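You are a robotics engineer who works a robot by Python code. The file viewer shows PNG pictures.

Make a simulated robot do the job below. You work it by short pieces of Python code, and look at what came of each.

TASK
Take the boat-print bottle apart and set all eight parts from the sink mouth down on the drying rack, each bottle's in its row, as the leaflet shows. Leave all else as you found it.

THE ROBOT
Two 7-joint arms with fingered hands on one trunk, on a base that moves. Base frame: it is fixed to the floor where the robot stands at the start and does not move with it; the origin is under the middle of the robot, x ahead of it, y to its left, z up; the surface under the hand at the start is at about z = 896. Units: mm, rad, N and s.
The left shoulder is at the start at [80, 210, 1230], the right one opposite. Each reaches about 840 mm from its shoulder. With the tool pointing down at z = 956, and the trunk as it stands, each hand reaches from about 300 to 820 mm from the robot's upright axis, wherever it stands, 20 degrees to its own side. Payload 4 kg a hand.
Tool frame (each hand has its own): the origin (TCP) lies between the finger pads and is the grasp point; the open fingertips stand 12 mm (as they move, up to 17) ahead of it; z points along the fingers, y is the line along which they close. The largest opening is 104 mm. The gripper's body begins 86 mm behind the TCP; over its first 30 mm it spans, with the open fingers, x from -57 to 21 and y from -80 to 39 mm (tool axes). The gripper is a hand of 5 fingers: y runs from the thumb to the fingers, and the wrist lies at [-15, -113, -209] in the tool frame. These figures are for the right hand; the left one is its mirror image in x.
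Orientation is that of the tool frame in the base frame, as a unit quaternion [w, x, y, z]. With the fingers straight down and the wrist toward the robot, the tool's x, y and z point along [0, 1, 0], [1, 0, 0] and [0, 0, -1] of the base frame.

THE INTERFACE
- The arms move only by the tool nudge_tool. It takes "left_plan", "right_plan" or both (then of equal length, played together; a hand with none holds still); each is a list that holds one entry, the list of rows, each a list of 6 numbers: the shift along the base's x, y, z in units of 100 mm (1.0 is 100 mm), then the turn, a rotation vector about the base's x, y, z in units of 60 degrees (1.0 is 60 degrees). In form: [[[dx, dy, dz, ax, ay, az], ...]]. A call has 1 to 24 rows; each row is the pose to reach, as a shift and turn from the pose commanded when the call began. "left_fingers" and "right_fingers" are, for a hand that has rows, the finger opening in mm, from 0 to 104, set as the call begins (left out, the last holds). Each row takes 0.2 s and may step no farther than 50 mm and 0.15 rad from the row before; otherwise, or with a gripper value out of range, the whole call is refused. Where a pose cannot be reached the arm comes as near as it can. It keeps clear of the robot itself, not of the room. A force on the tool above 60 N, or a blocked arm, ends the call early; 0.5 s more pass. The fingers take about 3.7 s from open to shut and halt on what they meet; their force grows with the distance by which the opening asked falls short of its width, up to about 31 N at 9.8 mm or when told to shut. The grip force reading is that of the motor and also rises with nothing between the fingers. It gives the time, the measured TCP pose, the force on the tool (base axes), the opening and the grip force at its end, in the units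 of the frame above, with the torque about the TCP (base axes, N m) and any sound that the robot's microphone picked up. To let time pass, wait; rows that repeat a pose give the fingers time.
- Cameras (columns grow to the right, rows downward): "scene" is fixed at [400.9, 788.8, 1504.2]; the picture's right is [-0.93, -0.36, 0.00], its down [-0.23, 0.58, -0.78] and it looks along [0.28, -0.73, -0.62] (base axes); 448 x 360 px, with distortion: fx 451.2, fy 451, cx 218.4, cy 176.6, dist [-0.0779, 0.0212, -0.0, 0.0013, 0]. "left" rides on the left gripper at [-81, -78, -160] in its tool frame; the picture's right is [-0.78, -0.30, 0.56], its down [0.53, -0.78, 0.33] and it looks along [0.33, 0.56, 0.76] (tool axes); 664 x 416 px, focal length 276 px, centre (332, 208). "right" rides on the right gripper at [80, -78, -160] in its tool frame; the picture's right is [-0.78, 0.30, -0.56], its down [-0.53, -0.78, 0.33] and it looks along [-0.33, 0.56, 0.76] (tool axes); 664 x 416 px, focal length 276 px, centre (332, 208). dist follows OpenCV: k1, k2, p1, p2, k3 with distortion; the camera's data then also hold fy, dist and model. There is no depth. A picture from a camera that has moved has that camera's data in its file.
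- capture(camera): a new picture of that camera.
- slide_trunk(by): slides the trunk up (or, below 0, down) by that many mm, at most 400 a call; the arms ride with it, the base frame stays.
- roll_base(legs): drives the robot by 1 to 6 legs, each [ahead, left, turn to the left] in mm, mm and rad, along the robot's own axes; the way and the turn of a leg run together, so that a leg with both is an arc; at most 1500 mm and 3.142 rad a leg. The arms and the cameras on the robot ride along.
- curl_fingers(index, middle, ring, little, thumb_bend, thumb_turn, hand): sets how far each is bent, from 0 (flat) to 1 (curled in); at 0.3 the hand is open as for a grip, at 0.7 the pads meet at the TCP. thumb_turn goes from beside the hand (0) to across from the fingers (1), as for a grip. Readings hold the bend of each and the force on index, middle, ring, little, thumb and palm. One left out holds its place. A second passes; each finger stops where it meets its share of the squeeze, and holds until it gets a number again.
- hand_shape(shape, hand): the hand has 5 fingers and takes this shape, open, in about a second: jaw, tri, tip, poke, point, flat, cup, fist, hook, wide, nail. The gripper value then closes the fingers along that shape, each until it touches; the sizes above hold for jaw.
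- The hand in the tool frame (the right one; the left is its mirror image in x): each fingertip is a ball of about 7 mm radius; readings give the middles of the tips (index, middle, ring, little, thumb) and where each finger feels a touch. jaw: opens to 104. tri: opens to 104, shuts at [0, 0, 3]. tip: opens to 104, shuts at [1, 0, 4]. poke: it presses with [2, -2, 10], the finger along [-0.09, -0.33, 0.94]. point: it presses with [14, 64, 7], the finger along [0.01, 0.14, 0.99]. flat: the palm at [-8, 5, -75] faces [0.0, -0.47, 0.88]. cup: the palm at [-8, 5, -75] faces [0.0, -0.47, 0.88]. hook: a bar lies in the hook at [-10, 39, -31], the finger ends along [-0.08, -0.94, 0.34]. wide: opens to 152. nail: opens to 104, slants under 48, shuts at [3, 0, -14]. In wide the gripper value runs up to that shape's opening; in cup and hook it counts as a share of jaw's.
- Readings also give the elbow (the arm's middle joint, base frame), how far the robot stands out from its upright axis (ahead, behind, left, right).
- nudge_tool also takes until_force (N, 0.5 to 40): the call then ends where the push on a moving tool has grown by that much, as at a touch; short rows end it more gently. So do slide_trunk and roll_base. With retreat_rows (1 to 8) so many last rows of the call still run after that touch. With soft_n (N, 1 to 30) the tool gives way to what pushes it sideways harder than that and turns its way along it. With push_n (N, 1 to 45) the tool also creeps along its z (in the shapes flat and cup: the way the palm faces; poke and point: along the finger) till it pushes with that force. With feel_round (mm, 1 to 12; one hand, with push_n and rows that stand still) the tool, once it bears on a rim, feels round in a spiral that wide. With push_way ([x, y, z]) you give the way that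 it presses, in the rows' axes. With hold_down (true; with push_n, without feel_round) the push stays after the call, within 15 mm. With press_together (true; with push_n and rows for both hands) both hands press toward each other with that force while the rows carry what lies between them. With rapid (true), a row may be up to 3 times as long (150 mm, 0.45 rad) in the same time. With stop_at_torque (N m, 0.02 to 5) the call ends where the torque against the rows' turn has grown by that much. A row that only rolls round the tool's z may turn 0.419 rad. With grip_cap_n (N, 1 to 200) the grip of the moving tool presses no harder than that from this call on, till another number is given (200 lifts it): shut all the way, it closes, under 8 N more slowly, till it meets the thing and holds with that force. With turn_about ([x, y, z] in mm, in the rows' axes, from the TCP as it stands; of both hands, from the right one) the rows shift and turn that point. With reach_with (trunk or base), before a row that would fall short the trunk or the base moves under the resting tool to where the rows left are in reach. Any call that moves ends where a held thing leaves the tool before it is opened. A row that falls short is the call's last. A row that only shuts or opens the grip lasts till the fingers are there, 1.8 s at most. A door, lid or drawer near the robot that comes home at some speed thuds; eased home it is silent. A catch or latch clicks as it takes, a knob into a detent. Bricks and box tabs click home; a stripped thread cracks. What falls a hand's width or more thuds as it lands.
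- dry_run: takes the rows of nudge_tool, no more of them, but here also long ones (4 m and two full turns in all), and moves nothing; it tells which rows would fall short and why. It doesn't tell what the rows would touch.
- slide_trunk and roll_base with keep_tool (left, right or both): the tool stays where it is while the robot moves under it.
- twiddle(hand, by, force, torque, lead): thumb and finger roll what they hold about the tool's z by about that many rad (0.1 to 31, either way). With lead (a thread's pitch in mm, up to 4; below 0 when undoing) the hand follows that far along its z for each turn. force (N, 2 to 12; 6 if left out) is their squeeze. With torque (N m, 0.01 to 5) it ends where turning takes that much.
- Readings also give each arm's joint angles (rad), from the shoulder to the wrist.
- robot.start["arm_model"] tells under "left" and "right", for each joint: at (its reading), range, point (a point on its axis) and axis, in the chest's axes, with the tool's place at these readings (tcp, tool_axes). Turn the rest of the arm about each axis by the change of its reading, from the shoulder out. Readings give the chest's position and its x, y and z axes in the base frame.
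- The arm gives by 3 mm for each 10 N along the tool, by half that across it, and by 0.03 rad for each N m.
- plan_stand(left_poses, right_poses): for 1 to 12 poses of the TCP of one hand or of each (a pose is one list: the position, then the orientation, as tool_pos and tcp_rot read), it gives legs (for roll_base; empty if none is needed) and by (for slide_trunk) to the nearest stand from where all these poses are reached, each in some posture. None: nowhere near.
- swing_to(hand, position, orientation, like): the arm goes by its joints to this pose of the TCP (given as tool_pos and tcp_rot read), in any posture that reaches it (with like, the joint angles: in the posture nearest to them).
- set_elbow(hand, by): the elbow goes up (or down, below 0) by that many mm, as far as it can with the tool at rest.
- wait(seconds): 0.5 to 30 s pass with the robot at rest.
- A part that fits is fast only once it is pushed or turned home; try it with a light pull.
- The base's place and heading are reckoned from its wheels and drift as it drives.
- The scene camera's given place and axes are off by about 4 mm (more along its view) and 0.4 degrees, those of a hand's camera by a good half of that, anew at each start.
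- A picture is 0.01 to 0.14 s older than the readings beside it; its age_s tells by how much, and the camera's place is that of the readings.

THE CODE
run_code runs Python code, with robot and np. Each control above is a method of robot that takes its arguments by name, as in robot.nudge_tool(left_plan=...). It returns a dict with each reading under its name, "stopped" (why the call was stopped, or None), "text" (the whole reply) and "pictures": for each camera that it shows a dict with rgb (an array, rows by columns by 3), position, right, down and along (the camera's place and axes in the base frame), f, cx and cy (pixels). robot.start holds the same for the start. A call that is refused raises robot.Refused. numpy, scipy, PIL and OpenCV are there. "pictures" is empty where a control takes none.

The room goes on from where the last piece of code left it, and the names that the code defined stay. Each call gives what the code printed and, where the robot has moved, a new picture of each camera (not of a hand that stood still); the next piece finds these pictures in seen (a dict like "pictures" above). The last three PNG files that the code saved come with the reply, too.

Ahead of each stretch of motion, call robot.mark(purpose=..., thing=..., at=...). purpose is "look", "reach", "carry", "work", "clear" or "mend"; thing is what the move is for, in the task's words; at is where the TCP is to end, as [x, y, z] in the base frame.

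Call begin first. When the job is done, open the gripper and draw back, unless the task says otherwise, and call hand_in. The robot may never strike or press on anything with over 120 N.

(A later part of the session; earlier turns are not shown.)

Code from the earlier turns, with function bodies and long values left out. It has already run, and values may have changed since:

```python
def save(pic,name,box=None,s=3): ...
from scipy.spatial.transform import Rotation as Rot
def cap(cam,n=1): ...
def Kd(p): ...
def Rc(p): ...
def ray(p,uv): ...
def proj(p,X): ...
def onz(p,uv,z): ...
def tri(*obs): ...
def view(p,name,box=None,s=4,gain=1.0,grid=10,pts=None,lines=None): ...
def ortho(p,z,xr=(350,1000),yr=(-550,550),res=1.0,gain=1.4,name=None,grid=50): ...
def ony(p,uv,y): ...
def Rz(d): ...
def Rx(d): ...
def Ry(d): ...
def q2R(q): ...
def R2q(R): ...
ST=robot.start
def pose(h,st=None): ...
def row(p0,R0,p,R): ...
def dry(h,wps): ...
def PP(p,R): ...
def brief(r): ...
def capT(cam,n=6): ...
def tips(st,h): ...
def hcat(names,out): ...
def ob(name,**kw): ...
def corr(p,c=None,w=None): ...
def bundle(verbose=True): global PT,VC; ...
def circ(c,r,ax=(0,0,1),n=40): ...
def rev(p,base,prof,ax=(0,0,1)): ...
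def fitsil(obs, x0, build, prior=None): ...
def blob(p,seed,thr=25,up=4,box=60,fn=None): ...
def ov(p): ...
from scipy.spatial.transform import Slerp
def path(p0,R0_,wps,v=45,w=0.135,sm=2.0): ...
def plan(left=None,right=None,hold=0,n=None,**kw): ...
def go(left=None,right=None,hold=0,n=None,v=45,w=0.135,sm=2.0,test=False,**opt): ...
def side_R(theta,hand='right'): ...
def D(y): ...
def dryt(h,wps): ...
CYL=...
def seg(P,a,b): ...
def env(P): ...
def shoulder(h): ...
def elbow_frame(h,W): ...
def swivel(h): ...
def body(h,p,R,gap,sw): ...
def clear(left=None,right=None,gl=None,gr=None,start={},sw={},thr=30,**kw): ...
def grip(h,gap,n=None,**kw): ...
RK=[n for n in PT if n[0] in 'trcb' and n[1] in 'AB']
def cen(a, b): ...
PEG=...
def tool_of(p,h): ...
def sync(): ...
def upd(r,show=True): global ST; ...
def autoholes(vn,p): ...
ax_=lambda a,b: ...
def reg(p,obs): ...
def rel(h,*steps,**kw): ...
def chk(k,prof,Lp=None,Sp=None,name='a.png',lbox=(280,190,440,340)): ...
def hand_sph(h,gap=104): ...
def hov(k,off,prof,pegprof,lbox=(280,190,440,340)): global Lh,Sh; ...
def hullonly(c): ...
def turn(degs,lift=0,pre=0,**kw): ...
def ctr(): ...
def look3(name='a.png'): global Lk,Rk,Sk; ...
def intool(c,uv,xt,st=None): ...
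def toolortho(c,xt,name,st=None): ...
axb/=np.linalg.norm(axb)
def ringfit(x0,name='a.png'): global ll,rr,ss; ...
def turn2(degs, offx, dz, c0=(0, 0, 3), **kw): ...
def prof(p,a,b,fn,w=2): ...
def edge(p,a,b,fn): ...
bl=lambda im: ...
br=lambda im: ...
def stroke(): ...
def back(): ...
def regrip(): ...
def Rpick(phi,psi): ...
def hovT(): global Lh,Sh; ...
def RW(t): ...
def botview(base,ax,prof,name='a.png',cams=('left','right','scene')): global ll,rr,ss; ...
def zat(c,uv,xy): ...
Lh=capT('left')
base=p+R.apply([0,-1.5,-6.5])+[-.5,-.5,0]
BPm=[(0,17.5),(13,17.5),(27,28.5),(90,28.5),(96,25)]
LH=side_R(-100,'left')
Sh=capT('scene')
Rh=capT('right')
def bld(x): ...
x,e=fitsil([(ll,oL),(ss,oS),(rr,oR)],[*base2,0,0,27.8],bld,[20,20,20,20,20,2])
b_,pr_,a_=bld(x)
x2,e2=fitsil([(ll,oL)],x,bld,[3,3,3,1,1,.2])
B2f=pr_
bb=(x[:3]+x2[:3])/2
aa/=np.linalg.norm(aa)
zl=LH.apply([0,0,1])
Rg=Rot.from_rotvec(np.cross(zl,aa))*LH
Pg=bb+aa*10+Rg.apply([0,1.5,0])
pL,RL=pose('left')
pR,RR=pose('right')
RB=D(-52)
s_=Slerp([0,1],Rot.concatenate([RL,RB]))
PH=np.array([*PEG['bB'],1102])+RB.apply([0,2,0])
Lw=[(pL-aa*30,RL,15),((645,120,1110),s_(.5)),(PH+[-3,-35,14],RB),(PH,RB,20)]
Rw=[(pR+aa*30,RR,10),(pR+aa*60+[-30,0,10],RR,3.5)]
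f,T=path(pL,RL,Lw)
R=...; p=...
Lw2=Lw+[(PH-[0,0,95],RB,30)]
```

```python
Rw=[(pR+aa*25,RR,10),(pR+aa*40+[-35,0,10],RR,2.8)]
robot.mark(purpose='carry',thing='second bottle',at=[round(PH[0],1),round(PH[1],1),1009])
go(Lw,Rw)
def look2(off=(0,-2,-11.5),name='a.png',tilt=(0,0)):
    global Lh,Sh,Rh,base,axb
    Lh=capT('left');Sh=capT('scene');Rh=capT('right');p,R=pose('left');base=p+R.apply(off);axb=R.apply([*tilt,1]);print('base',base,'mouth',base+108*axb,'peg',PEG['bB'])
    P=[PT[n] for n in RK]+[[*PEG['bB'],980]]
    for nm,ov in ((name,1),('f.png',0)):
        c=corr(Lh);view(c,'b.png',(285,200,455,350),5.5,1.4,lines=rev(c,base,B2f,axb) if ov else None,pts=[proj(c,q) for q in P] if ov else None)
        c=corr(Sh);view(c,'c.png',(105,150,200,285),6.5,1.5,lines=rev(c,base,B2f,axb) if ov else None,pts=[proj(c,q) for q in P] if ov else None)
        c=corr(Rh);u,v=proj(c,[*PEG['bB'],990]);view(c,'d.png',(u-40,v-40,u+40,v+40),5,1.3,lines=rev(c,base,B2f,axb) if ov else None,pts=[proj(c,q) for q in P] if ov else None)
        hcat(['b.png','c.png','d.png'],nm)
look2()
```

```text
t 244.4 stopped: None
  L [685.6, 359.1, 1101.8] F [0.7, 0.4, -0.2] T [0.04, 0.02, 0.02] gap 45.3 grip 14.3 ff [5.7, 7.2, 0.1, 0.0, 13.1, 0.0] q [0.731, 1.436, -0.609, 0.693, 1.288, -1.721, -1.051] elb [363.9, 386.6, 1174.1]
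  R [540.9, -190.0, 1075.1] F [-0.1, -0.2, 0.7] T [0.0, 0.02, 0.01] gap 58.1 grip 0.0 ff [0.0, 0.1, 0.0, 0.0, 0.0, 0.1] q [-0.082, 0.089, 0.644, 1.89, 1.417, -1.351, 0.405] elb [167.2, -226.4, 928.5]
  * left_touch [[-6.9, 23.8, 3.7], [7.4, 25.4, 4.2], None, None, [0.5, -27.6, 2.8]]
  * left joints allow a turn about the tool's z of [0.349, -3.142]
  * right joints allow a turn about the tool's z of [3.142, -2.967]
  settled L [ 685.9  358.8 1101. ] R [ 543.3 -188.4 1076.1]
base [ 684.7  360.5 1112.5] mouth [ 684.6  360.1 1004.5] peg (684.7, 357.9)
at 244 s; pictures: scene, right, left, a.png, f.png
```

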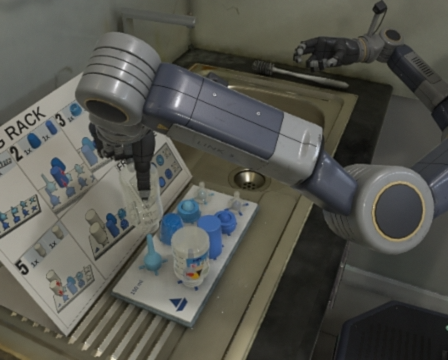

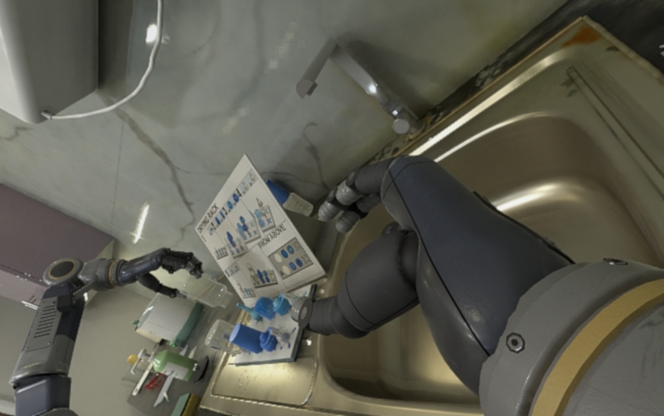

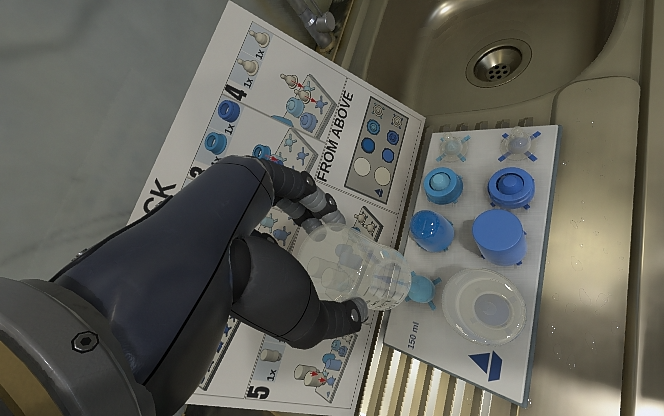

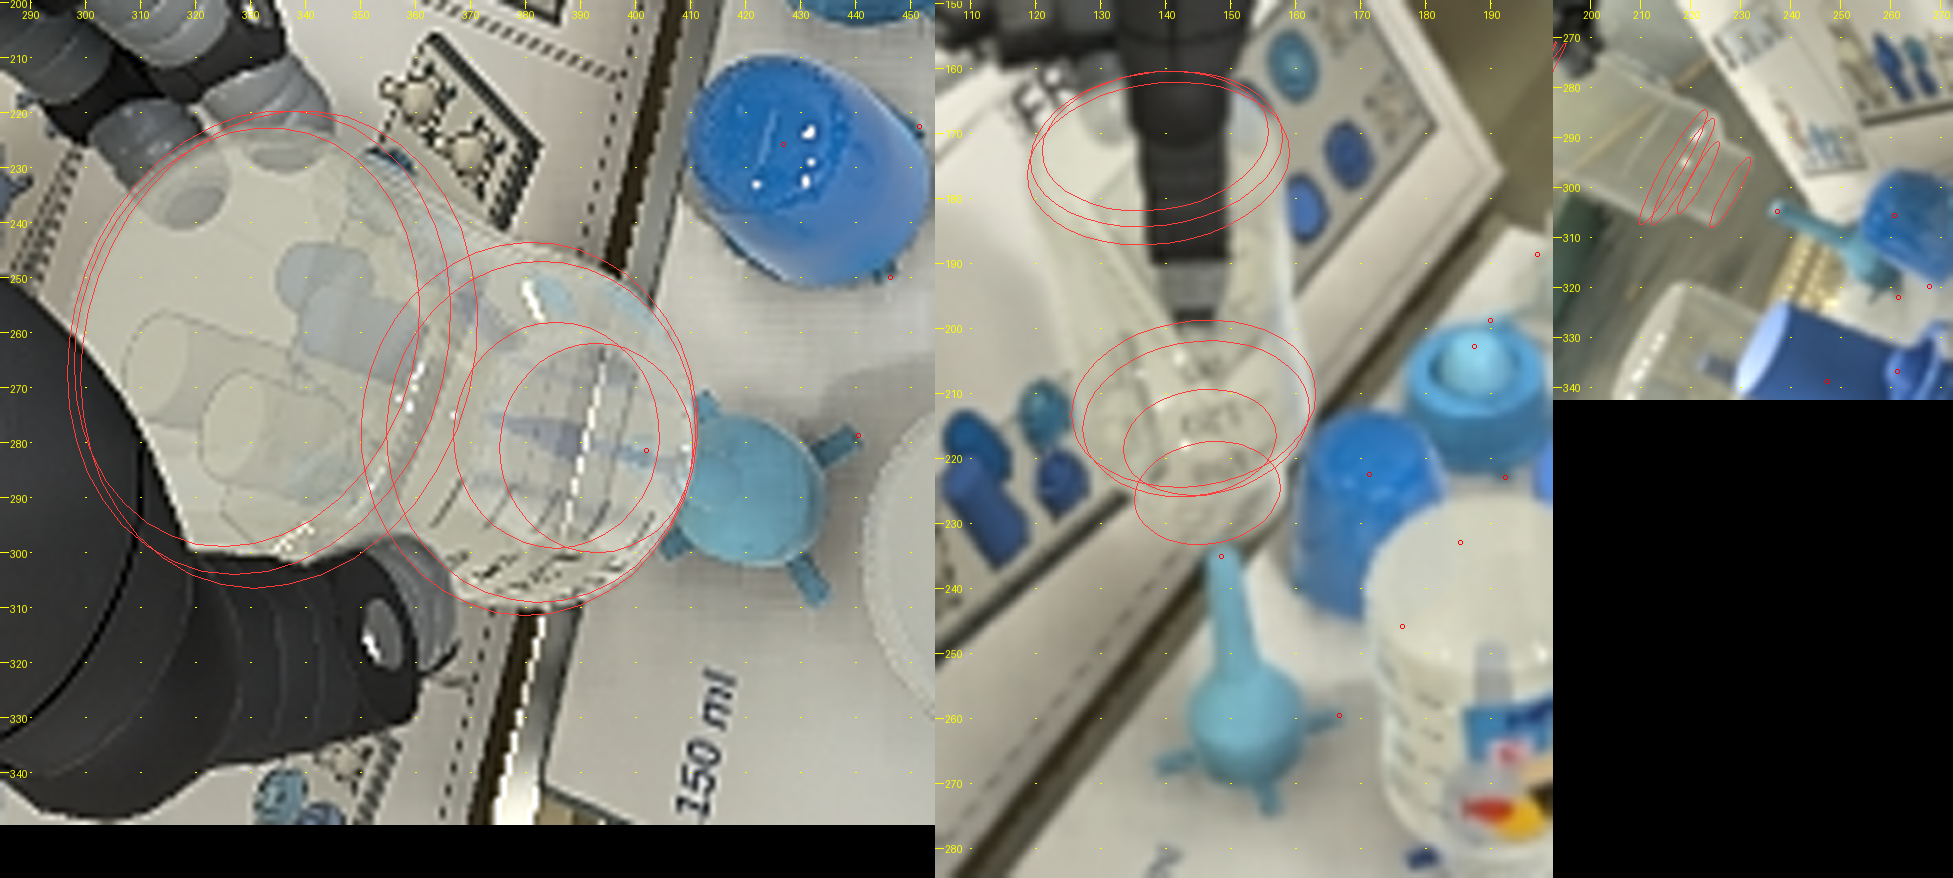

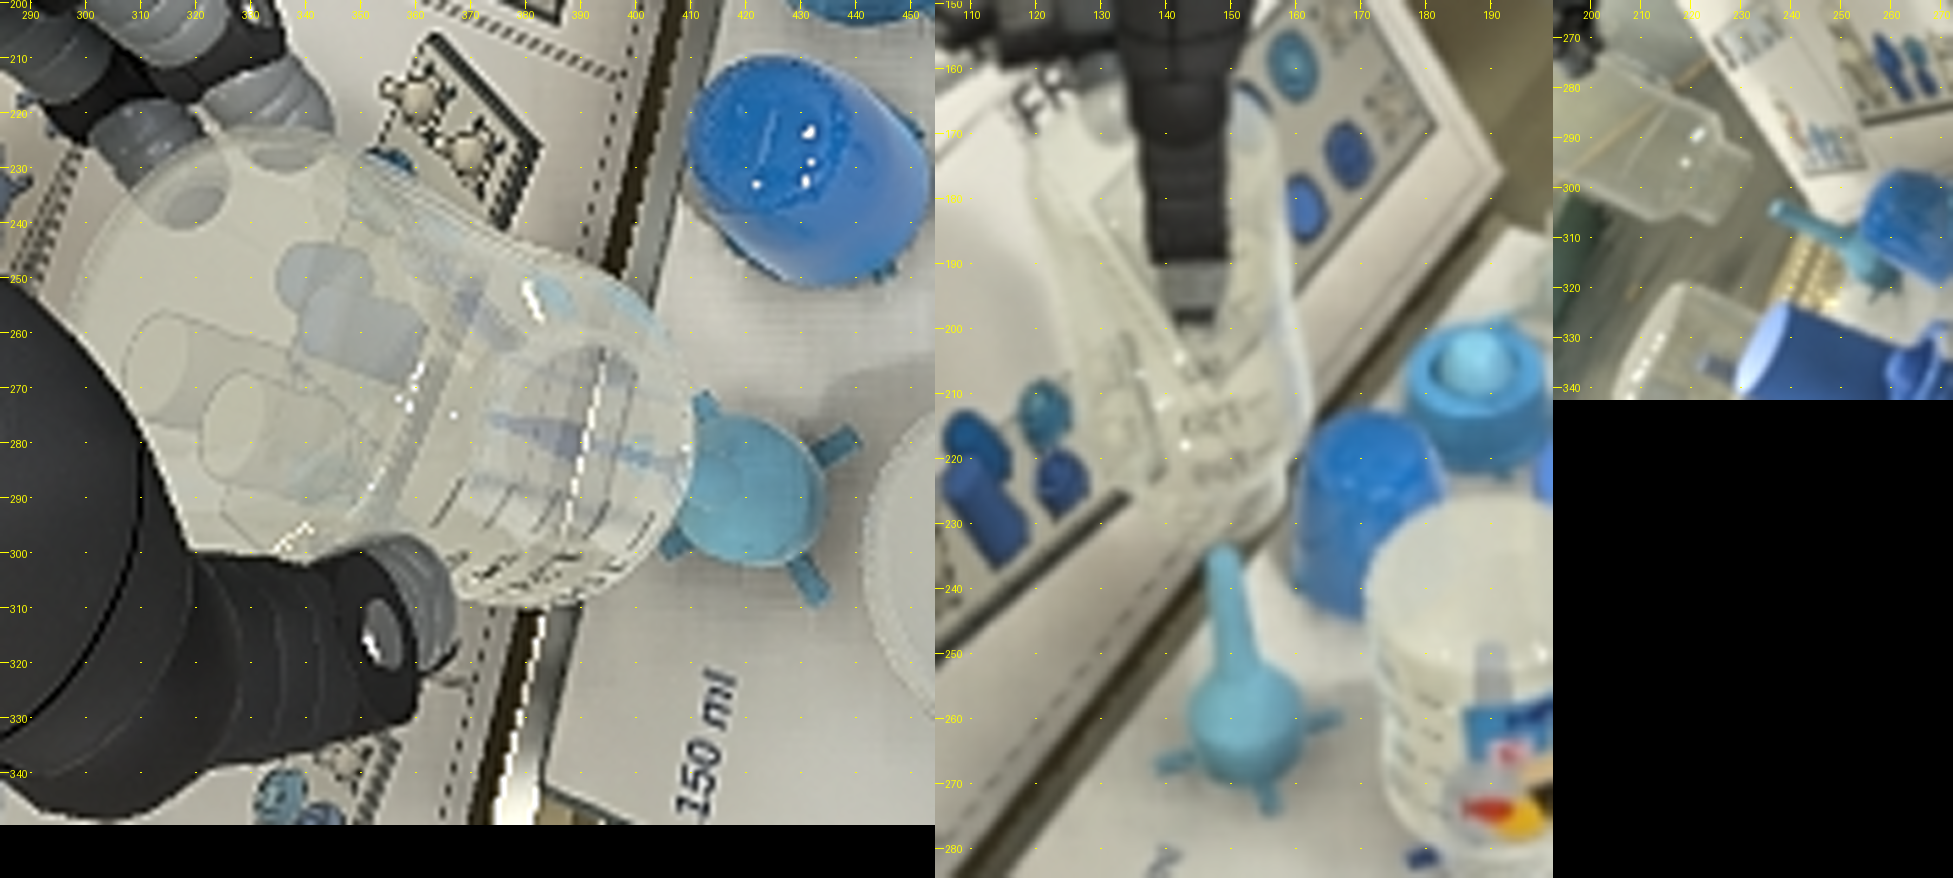

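```python
rel('left',([0.3,-2.2,-15],12),([0.3,-2.2,-60],16),sm=1.0)
def look2(off=(0,-2,-11.5),name='a.png',tilt=(0,0)):
    global Lh,Sh,Rh,base,axb
    Lh=capT('left');Sh=capT('scene');Rh=capT('right');p,R=pose('left');base=p+R.apply(off);axb=R.apply([*tilt,1]);print('base',base,'mouth',base+108*axb,'peg',PEG['bB'])
    P=[PT[n] for n in RK]+[[*PEG['bB'],980]]
    for nm,ov in ((name,1),('f.png',0)):
        c=corr(Lh);view(c,'b.png',(330,215,455,340),6.5,1.4,lines=rev(c,base,B2f,axb) if ov else None,pts=[proj(c,q) for q in P] if ov else None)
        c=corr(Sh);view(c,'c.png',(115,195,190,285),9,1.5,lines=rev(c,base,B2f,axb) if ov else None,pts=[proj(c,q) for q in P] if ov else None)
        c=corr(Rh);u,v=proj(c,[*PEG['bB'],970]);view(c,'d.png',(u-35,v-35,u+35,v+35),6,1.3,lines=rev(c,base,B2f,axb) if ov else None,pts=[proj(c,q) for q in P] if ov else None)
        hcat(['b.png','c.png','d.png'],nm)
look2()
```

```text
t 246.7 stopped: None
  L [683.9, 355.5, 1042.9] F [0.4, 0.2, -1.2] T [-0.03, 0.01, 0.0] gap 45.3 grip 14.3 ff [5.8, 7.2, 0.0, 0.0, 13.1, 0.0] q [0.744, 1.304, -0.62, 0.752, 1.246, -1.651, -1.087] elb [356.8, 381.3, 1133.6]
  R [541.0, -190.2, 1075.0] F [-0.1, -0.2, 0.4] T [0.02, -0.02, -0.02] gap 58.1 grip 0.1 ff [0.0, 0.1, 0.0, 0.0, 0.0, 0.0] q [-0.082, 0.089, 0.644, 1.888, 1.417, -1.351, 0.405] elb [167.2, -226.4, 928.5]
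  * left_touch [[-7.2, 24.2, 3.8], [8.2, 25.2, 4.0], None, None, [-0.3, -28.2, 2.8]]
  * left joints allow a turn about the tool's z of [0.349, -3.142]
  settled L [ 685.9  355.5 1041.2] R [ 543.3 -188.6 1076. ]
base [ 684.7  357.2 1052.7] mouth [684.5 356.9 944.7] peg (684.7, 357.9)
at 247 s; pictures: scene, left, a.png, f.png
```

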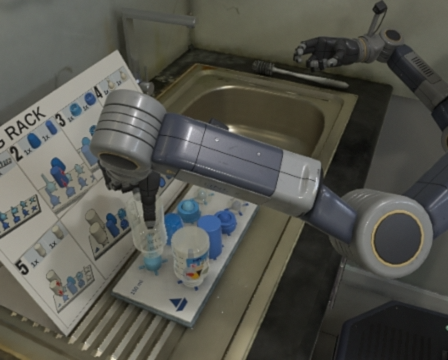

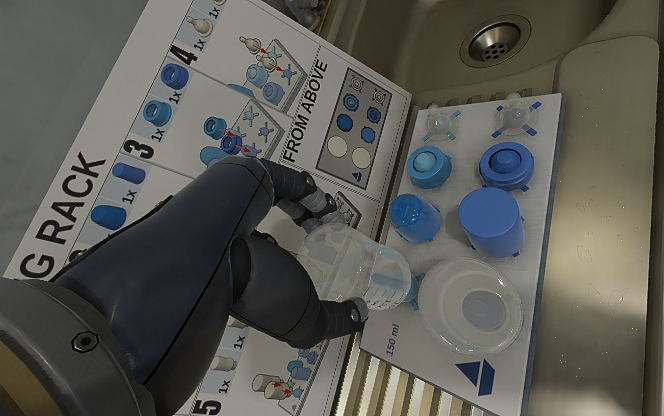

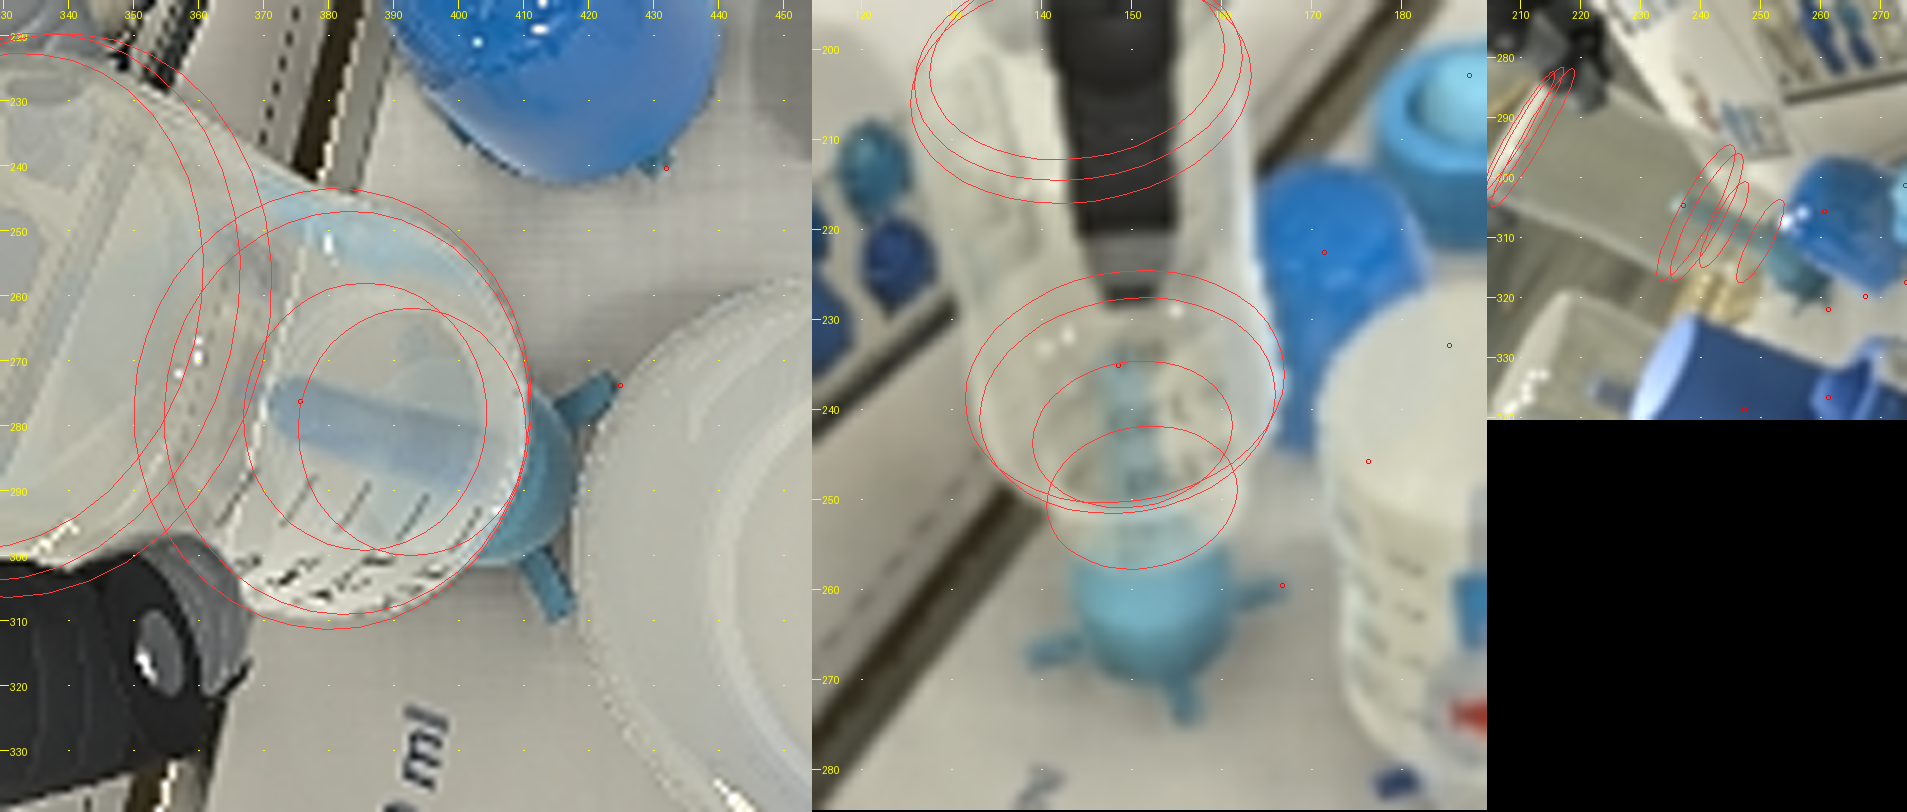

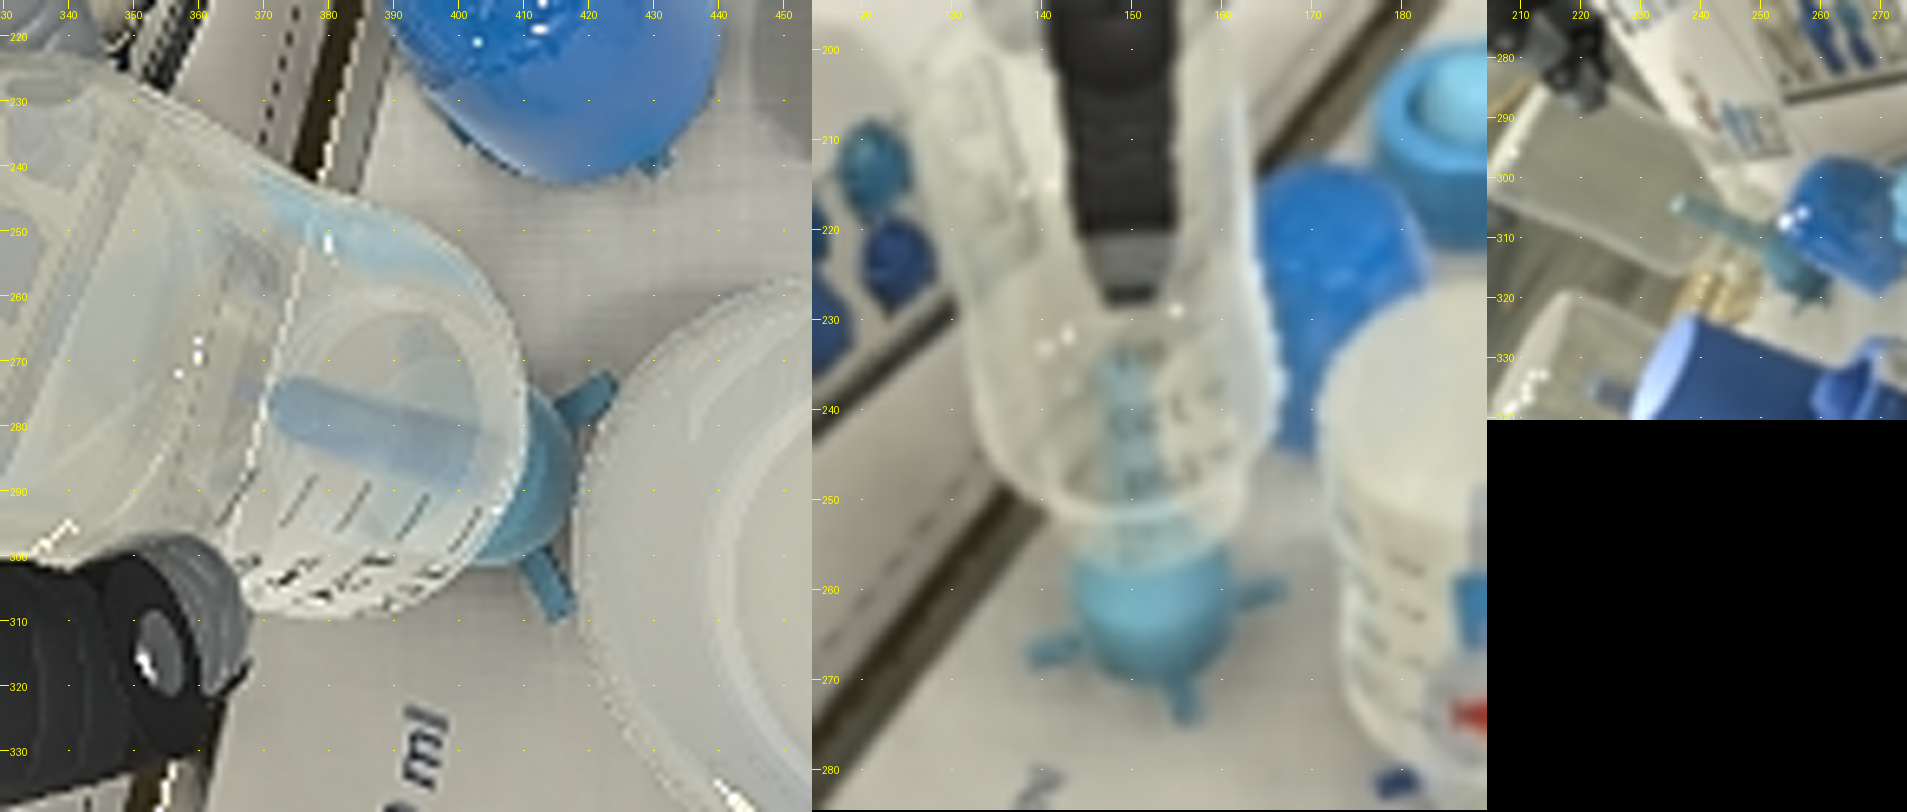

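```python
rel('left',([0.6,1.5,-10],5),([0.6,1.5,-37],3.2),sm=0.5,until_force=3)
look2()
```

```text
t 249.4 stopped: stopped in row 11 (left hand): the force on the tool changed by as much as was asked; the commanded pose now lies on the row's line, as far along as the tool got
  L [685.5, 357.3, 1009.7] F [-0.6, 0.2, 1.2] T [-0.01, 0.04, 0.03] gap 45.1 grip 14.1 ff [5.0, 8.2, 0.0, 0.1, 13.8, 0.1] q [0.744, 1.25, -0.625, 0.742, 1.225, -1.607, -1.129] elb [353.4, 378.2, 1120.2]
  R [541.0, -190.2, 1074.9] F [-0.6, 0.2, 0.3] T [-0.03, 0.04, 0.03] gap 58.1 grip 0.0 ff [0.0, 0.1, 0.0, 0.0, 0.0, 0.0] q [-0.082, 0.091, 0.644, 1.888, 1.417, -1.351, 0.405] elb [167.2, -226.4, 928.5]
  * left_touch [[-6.7, 24.2, 3.9], [8.8, 24.5, 4.2], None, None, [1.6, -27.8, 2.8]]
  * left joints allow a turn about the tool's z of [0.349, -3.142]
  * stopped in row 11 (left hand) the force on the tool changed by as much as was asked; the commanded pose now lies on the row's line, as far along as the tool got
  settled L [ 686.7  357.6 1010.2] R [ 543.4 -188.7 1075.9]
base [ 685.5  359.2 1021.7] mouth [685.4 358.9 913.7] peg (684.7, 357.9)
at 249 s; pictures: scene, left, a.png, f.png
```

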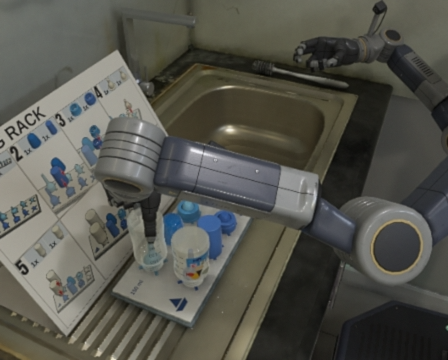

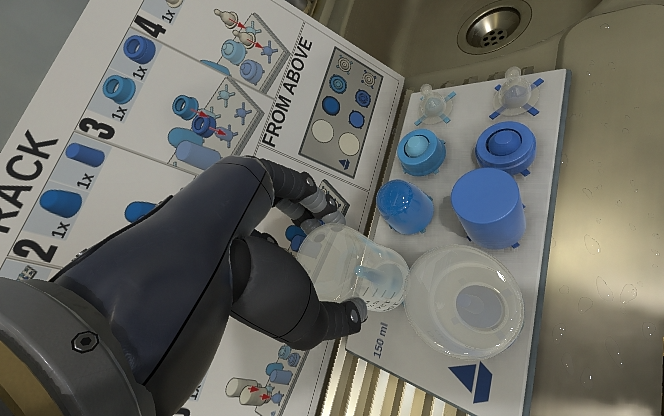

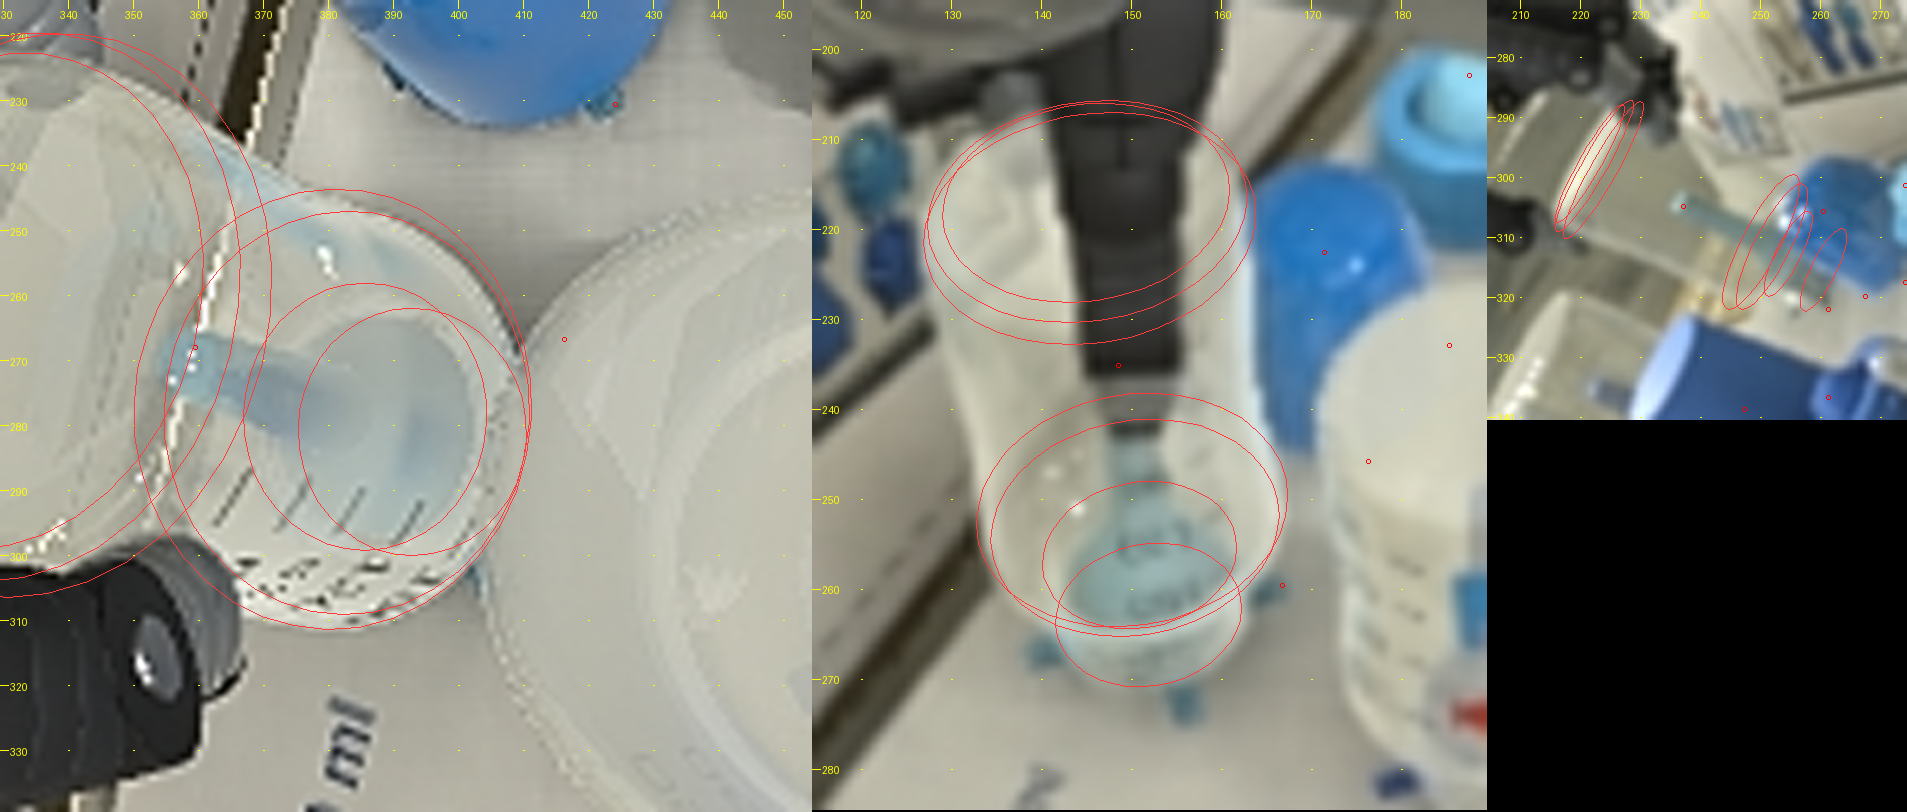

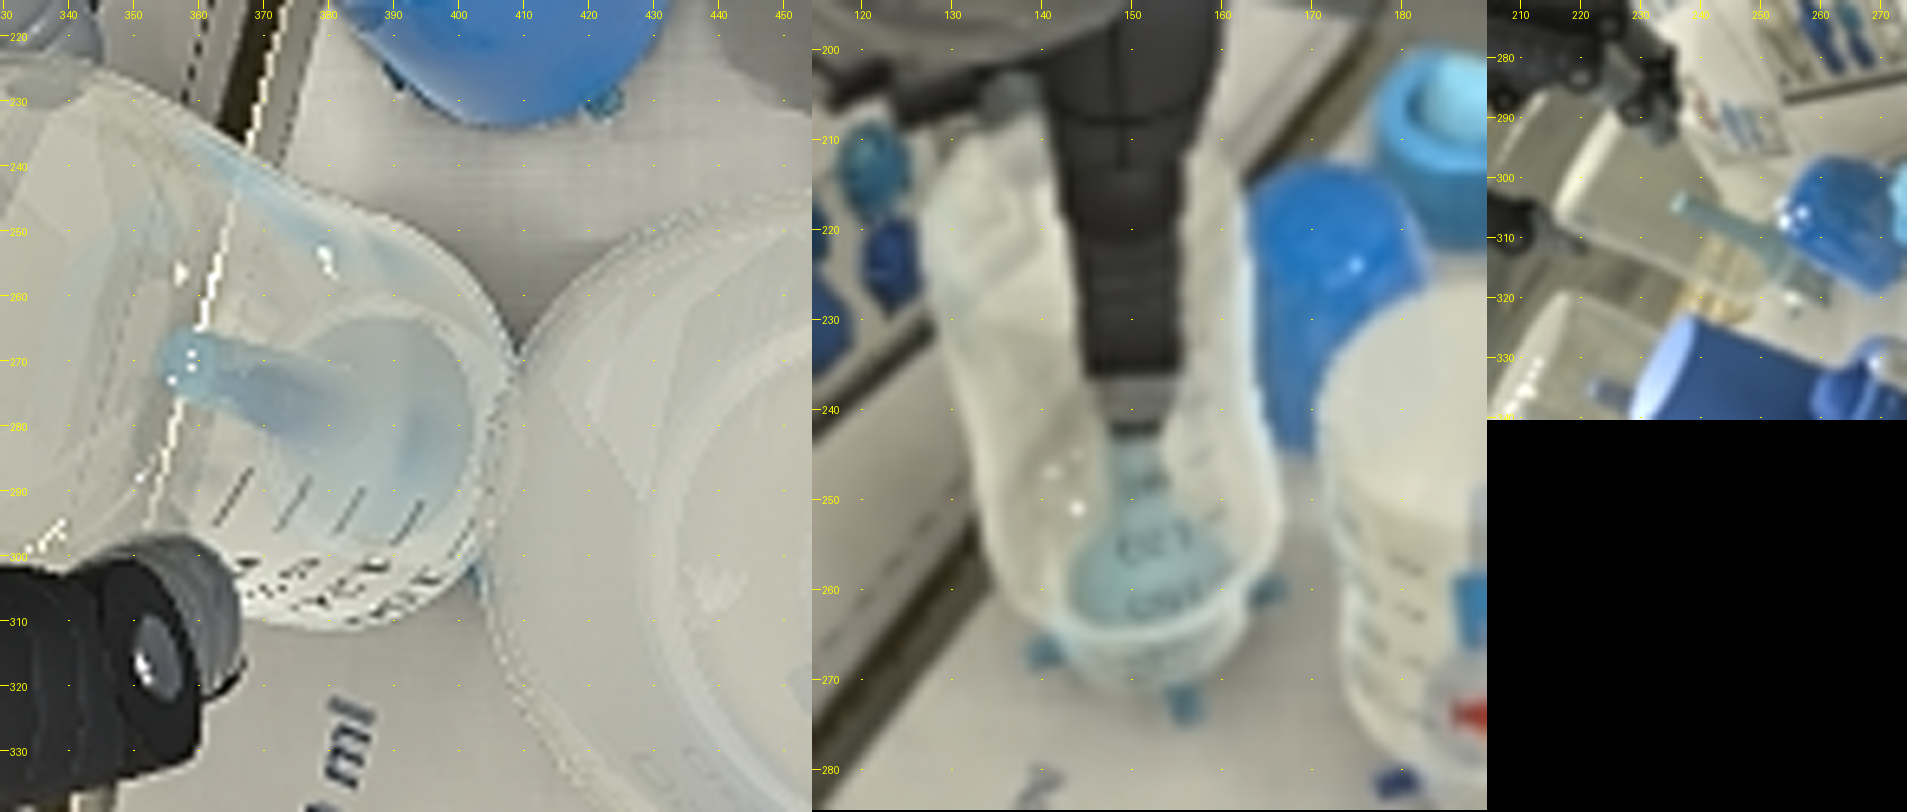

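```python
robot.mark(purpose='clear',thing='second bottle',at=[610,285,1130])
grip('left',72,n=1)
print(ST['left_finger forces'],ST['left_fingertips'])
assert max(ST['left_finger forces'])<0.6 and ST['left_finger_gap']>66
CYL['botB']=(684.7,357.9,900,1022,28.5)
pL,RL=pose('left')
Lw=[(pL+[-1,1,48],RL,14),((610,285,1130),D(-42),30)]
clear(Lw,None)
go(Lw,None,sm=1.5)
Lf,Rf,Sf=[capT(k,6) for k in('left','right','scene')]
view(Sf,'a.png',(95,160,275,335),6,1.4,grid=0);view(Lf,'b.png',(330,150,620,416),4,1.4,grid=0);view(Rf,'c.png',(190,265,330,380),7,1.3,grid=0)
```

```text
t 250.9 stopped: None
  L [684.5, 355.1, 1010.8] F [-0.5, -0.7, 0.2] T [0.02, -0.01, 0.0] gap 73.9 grip 0.0 ff [0.0, 0.0, 0.2, 0.0, 0.0, 0.1] q [0.744, 1.246, -0.625, 0.749, 1.225, -1.609, -1.126] elb [353.4, 378.2, 1120.2]
  R [541.0, -190.2, 1075.0] F [1.0, 0.4, -0.8] T [0.03, -0.01, 0.01] gap 58.1 grip 0.0 ff [0.0, 0.1, 0.0, 0.1, 0.1, 0.0] q [-0.082, 0.089, 0.644, 1.888, 1.417, -1.351, 0.405] elb [167.2, -226.4, 928.5]
  * left_mean force [-0.06, -0.07, 0.13]
  * right_mean force [0.09, 0.01, -0.39]
  * left joints allow a turn about the tool's z of [0.349, -3.142]
  settled L [ 685.4  355.9 1010.5] R [ 543.3 -188.6 1076. ]
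[0.0, 0.0, 0.2, 0.0, 0.0, 0.1] [[-7.9, 42.9, 4.1], [8.1, 43.4, 4.2], [24.9, -7.4, -56.9], [36.6, -7.9, -62.1], [1.3, -44.8, 3.0]]
clear: {('left', 'botA'): (17, 'thumb', 0.05), ('left', 'botB'): (4, 'thumb', 0.0)} swivel {'left': 34, 'right': -4}
t 253.4 stopped: None
  L [610.6, 285.9, 1130.0] F [0.4, -0.6, -0.5] T [0.0, -0.01, 0.0] gap 73.9 grip 0.0 ff [0.0, 0.0, 0.1, 0.0, 0.0, 0.1] q [0.85, 1.246, -0.6, 1.384, 1.258, -1.803, -0.476] elb [329.9, 398.1, 1117.5]
  R [541.0, -190.1, 1075.0] F [0.6, -0.2, 0.2] T [0.03, 0.02, -0.02] gap 58.1 grip 0.0 ff [0.0, 0.1, 0.0, 0.0, 0.0, 0.1] q [-0.082, 0.091, 0.644, 1.888, 1.417, -1.351, 0.405] elb [167.2, -226.4, 928.5]
  * left joints allow a turn about the tool's z of [1.222, -2.094]
  settled L [ 611.8  286.8 1129.4] R [ 543.4 -188.6 1076. ]
at 253 s; pictures: scene, left, a.png, b.png, c.png
```

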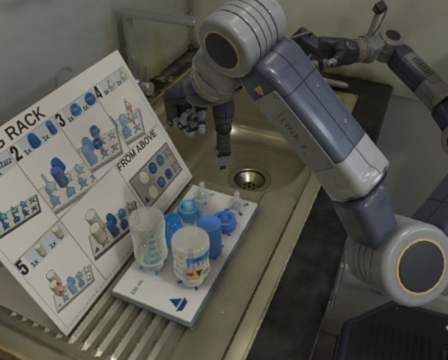

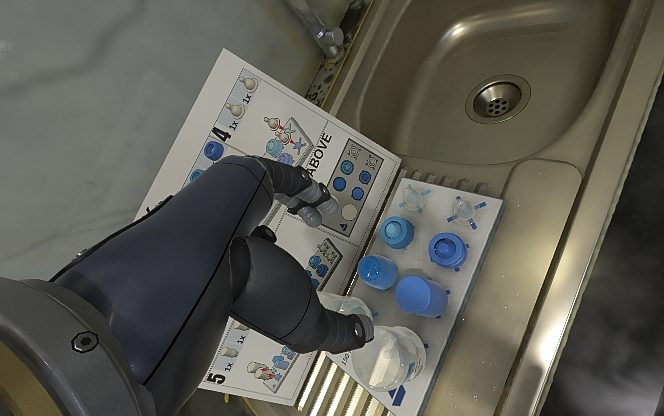

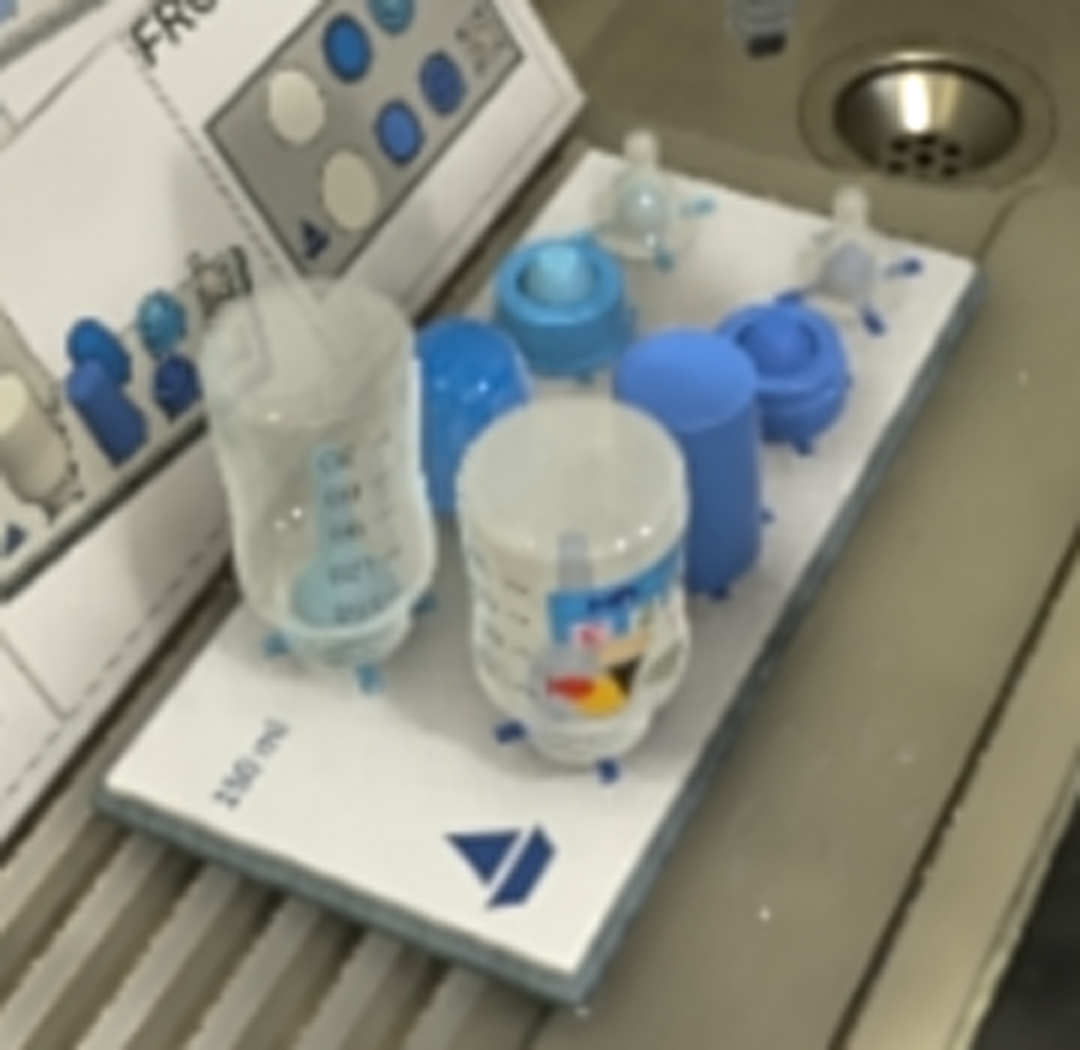

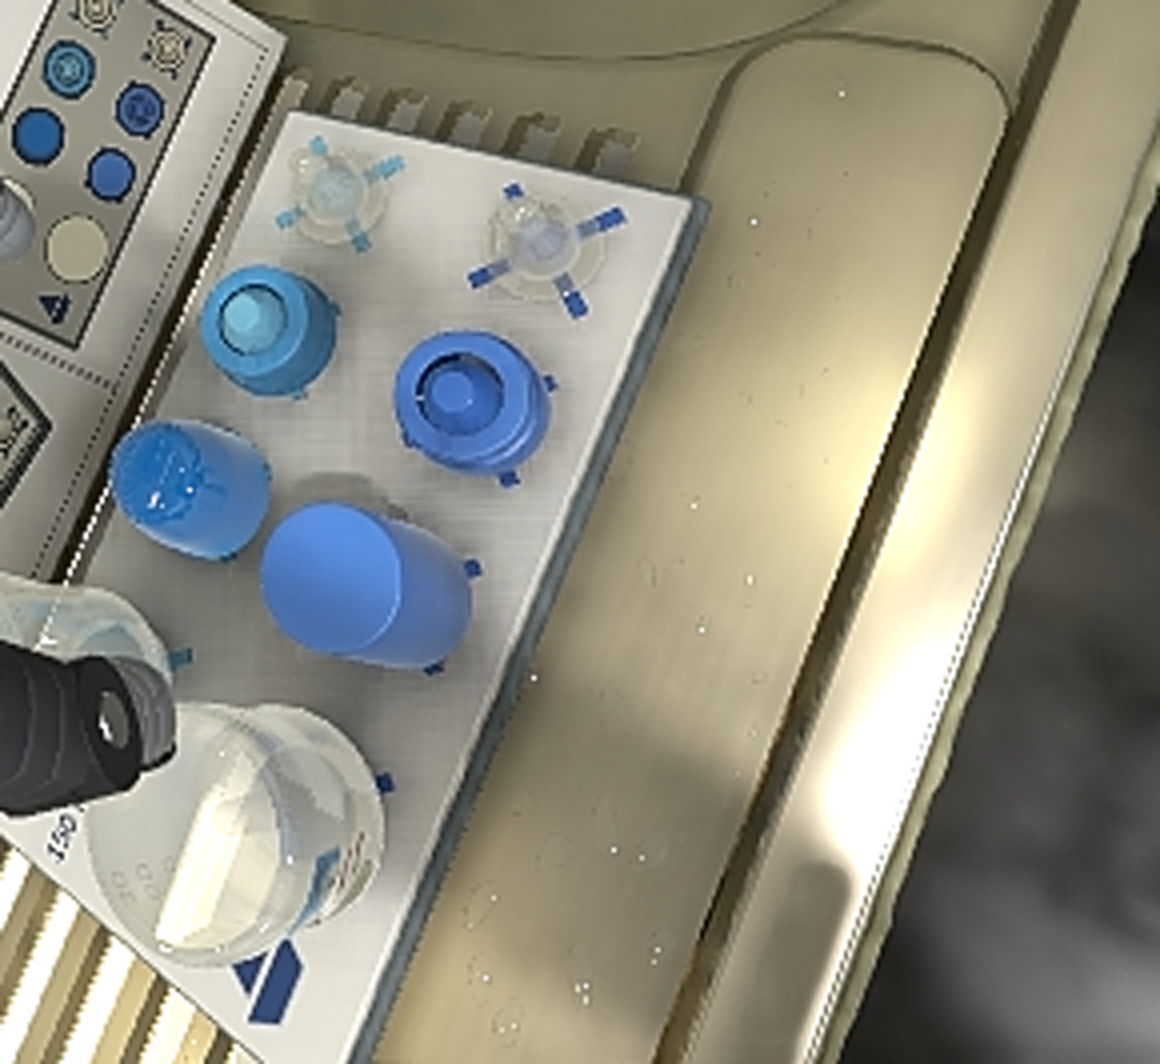

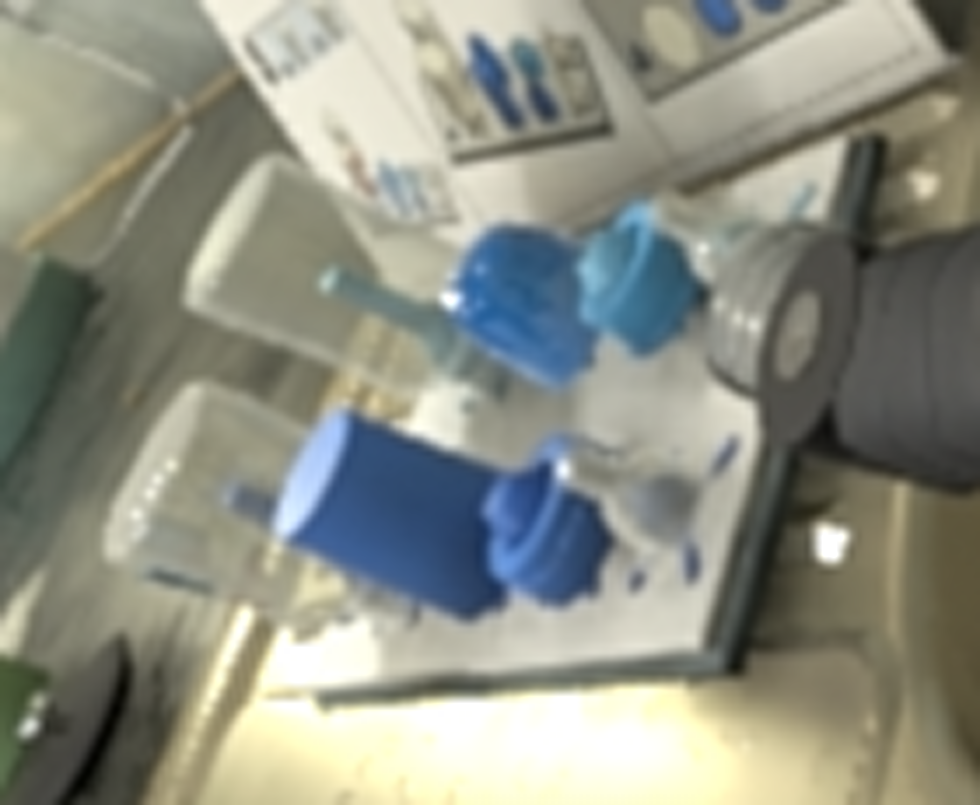

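```python
S0=robot.start['pictures']['scene']
view(S0,'b.png',None,2,1.3,grid=0);view(Sf,'c.png',None,2,1.3,grid=0);hcat(['b.png','c.png'],'a.png')
B2m=[(108.5-h,r) for h,r in B2f]
c=corr(Sf);view(c,'b.png',(120,195,220,295),9,1.4,lines=rev(c,[*PEG['bB'],912.3],B2m)+rev(c,[*PEG['bA'],912.3],BPm))
c=corr(Rf);view(c,'c.png',(195,275,285,365),9,1.3,lines=rev(c,[*PEG['bB'],912.3],B2m)+rev(c,[*PEG['bA'],912.3],BPm));hcat(['b.png','c.png'],'f.png')
view(Rf,'g.png',None,1.8,1.3,grid=0)
```

```text
at 253 s; pictures: a.png, f.png, g.png
```

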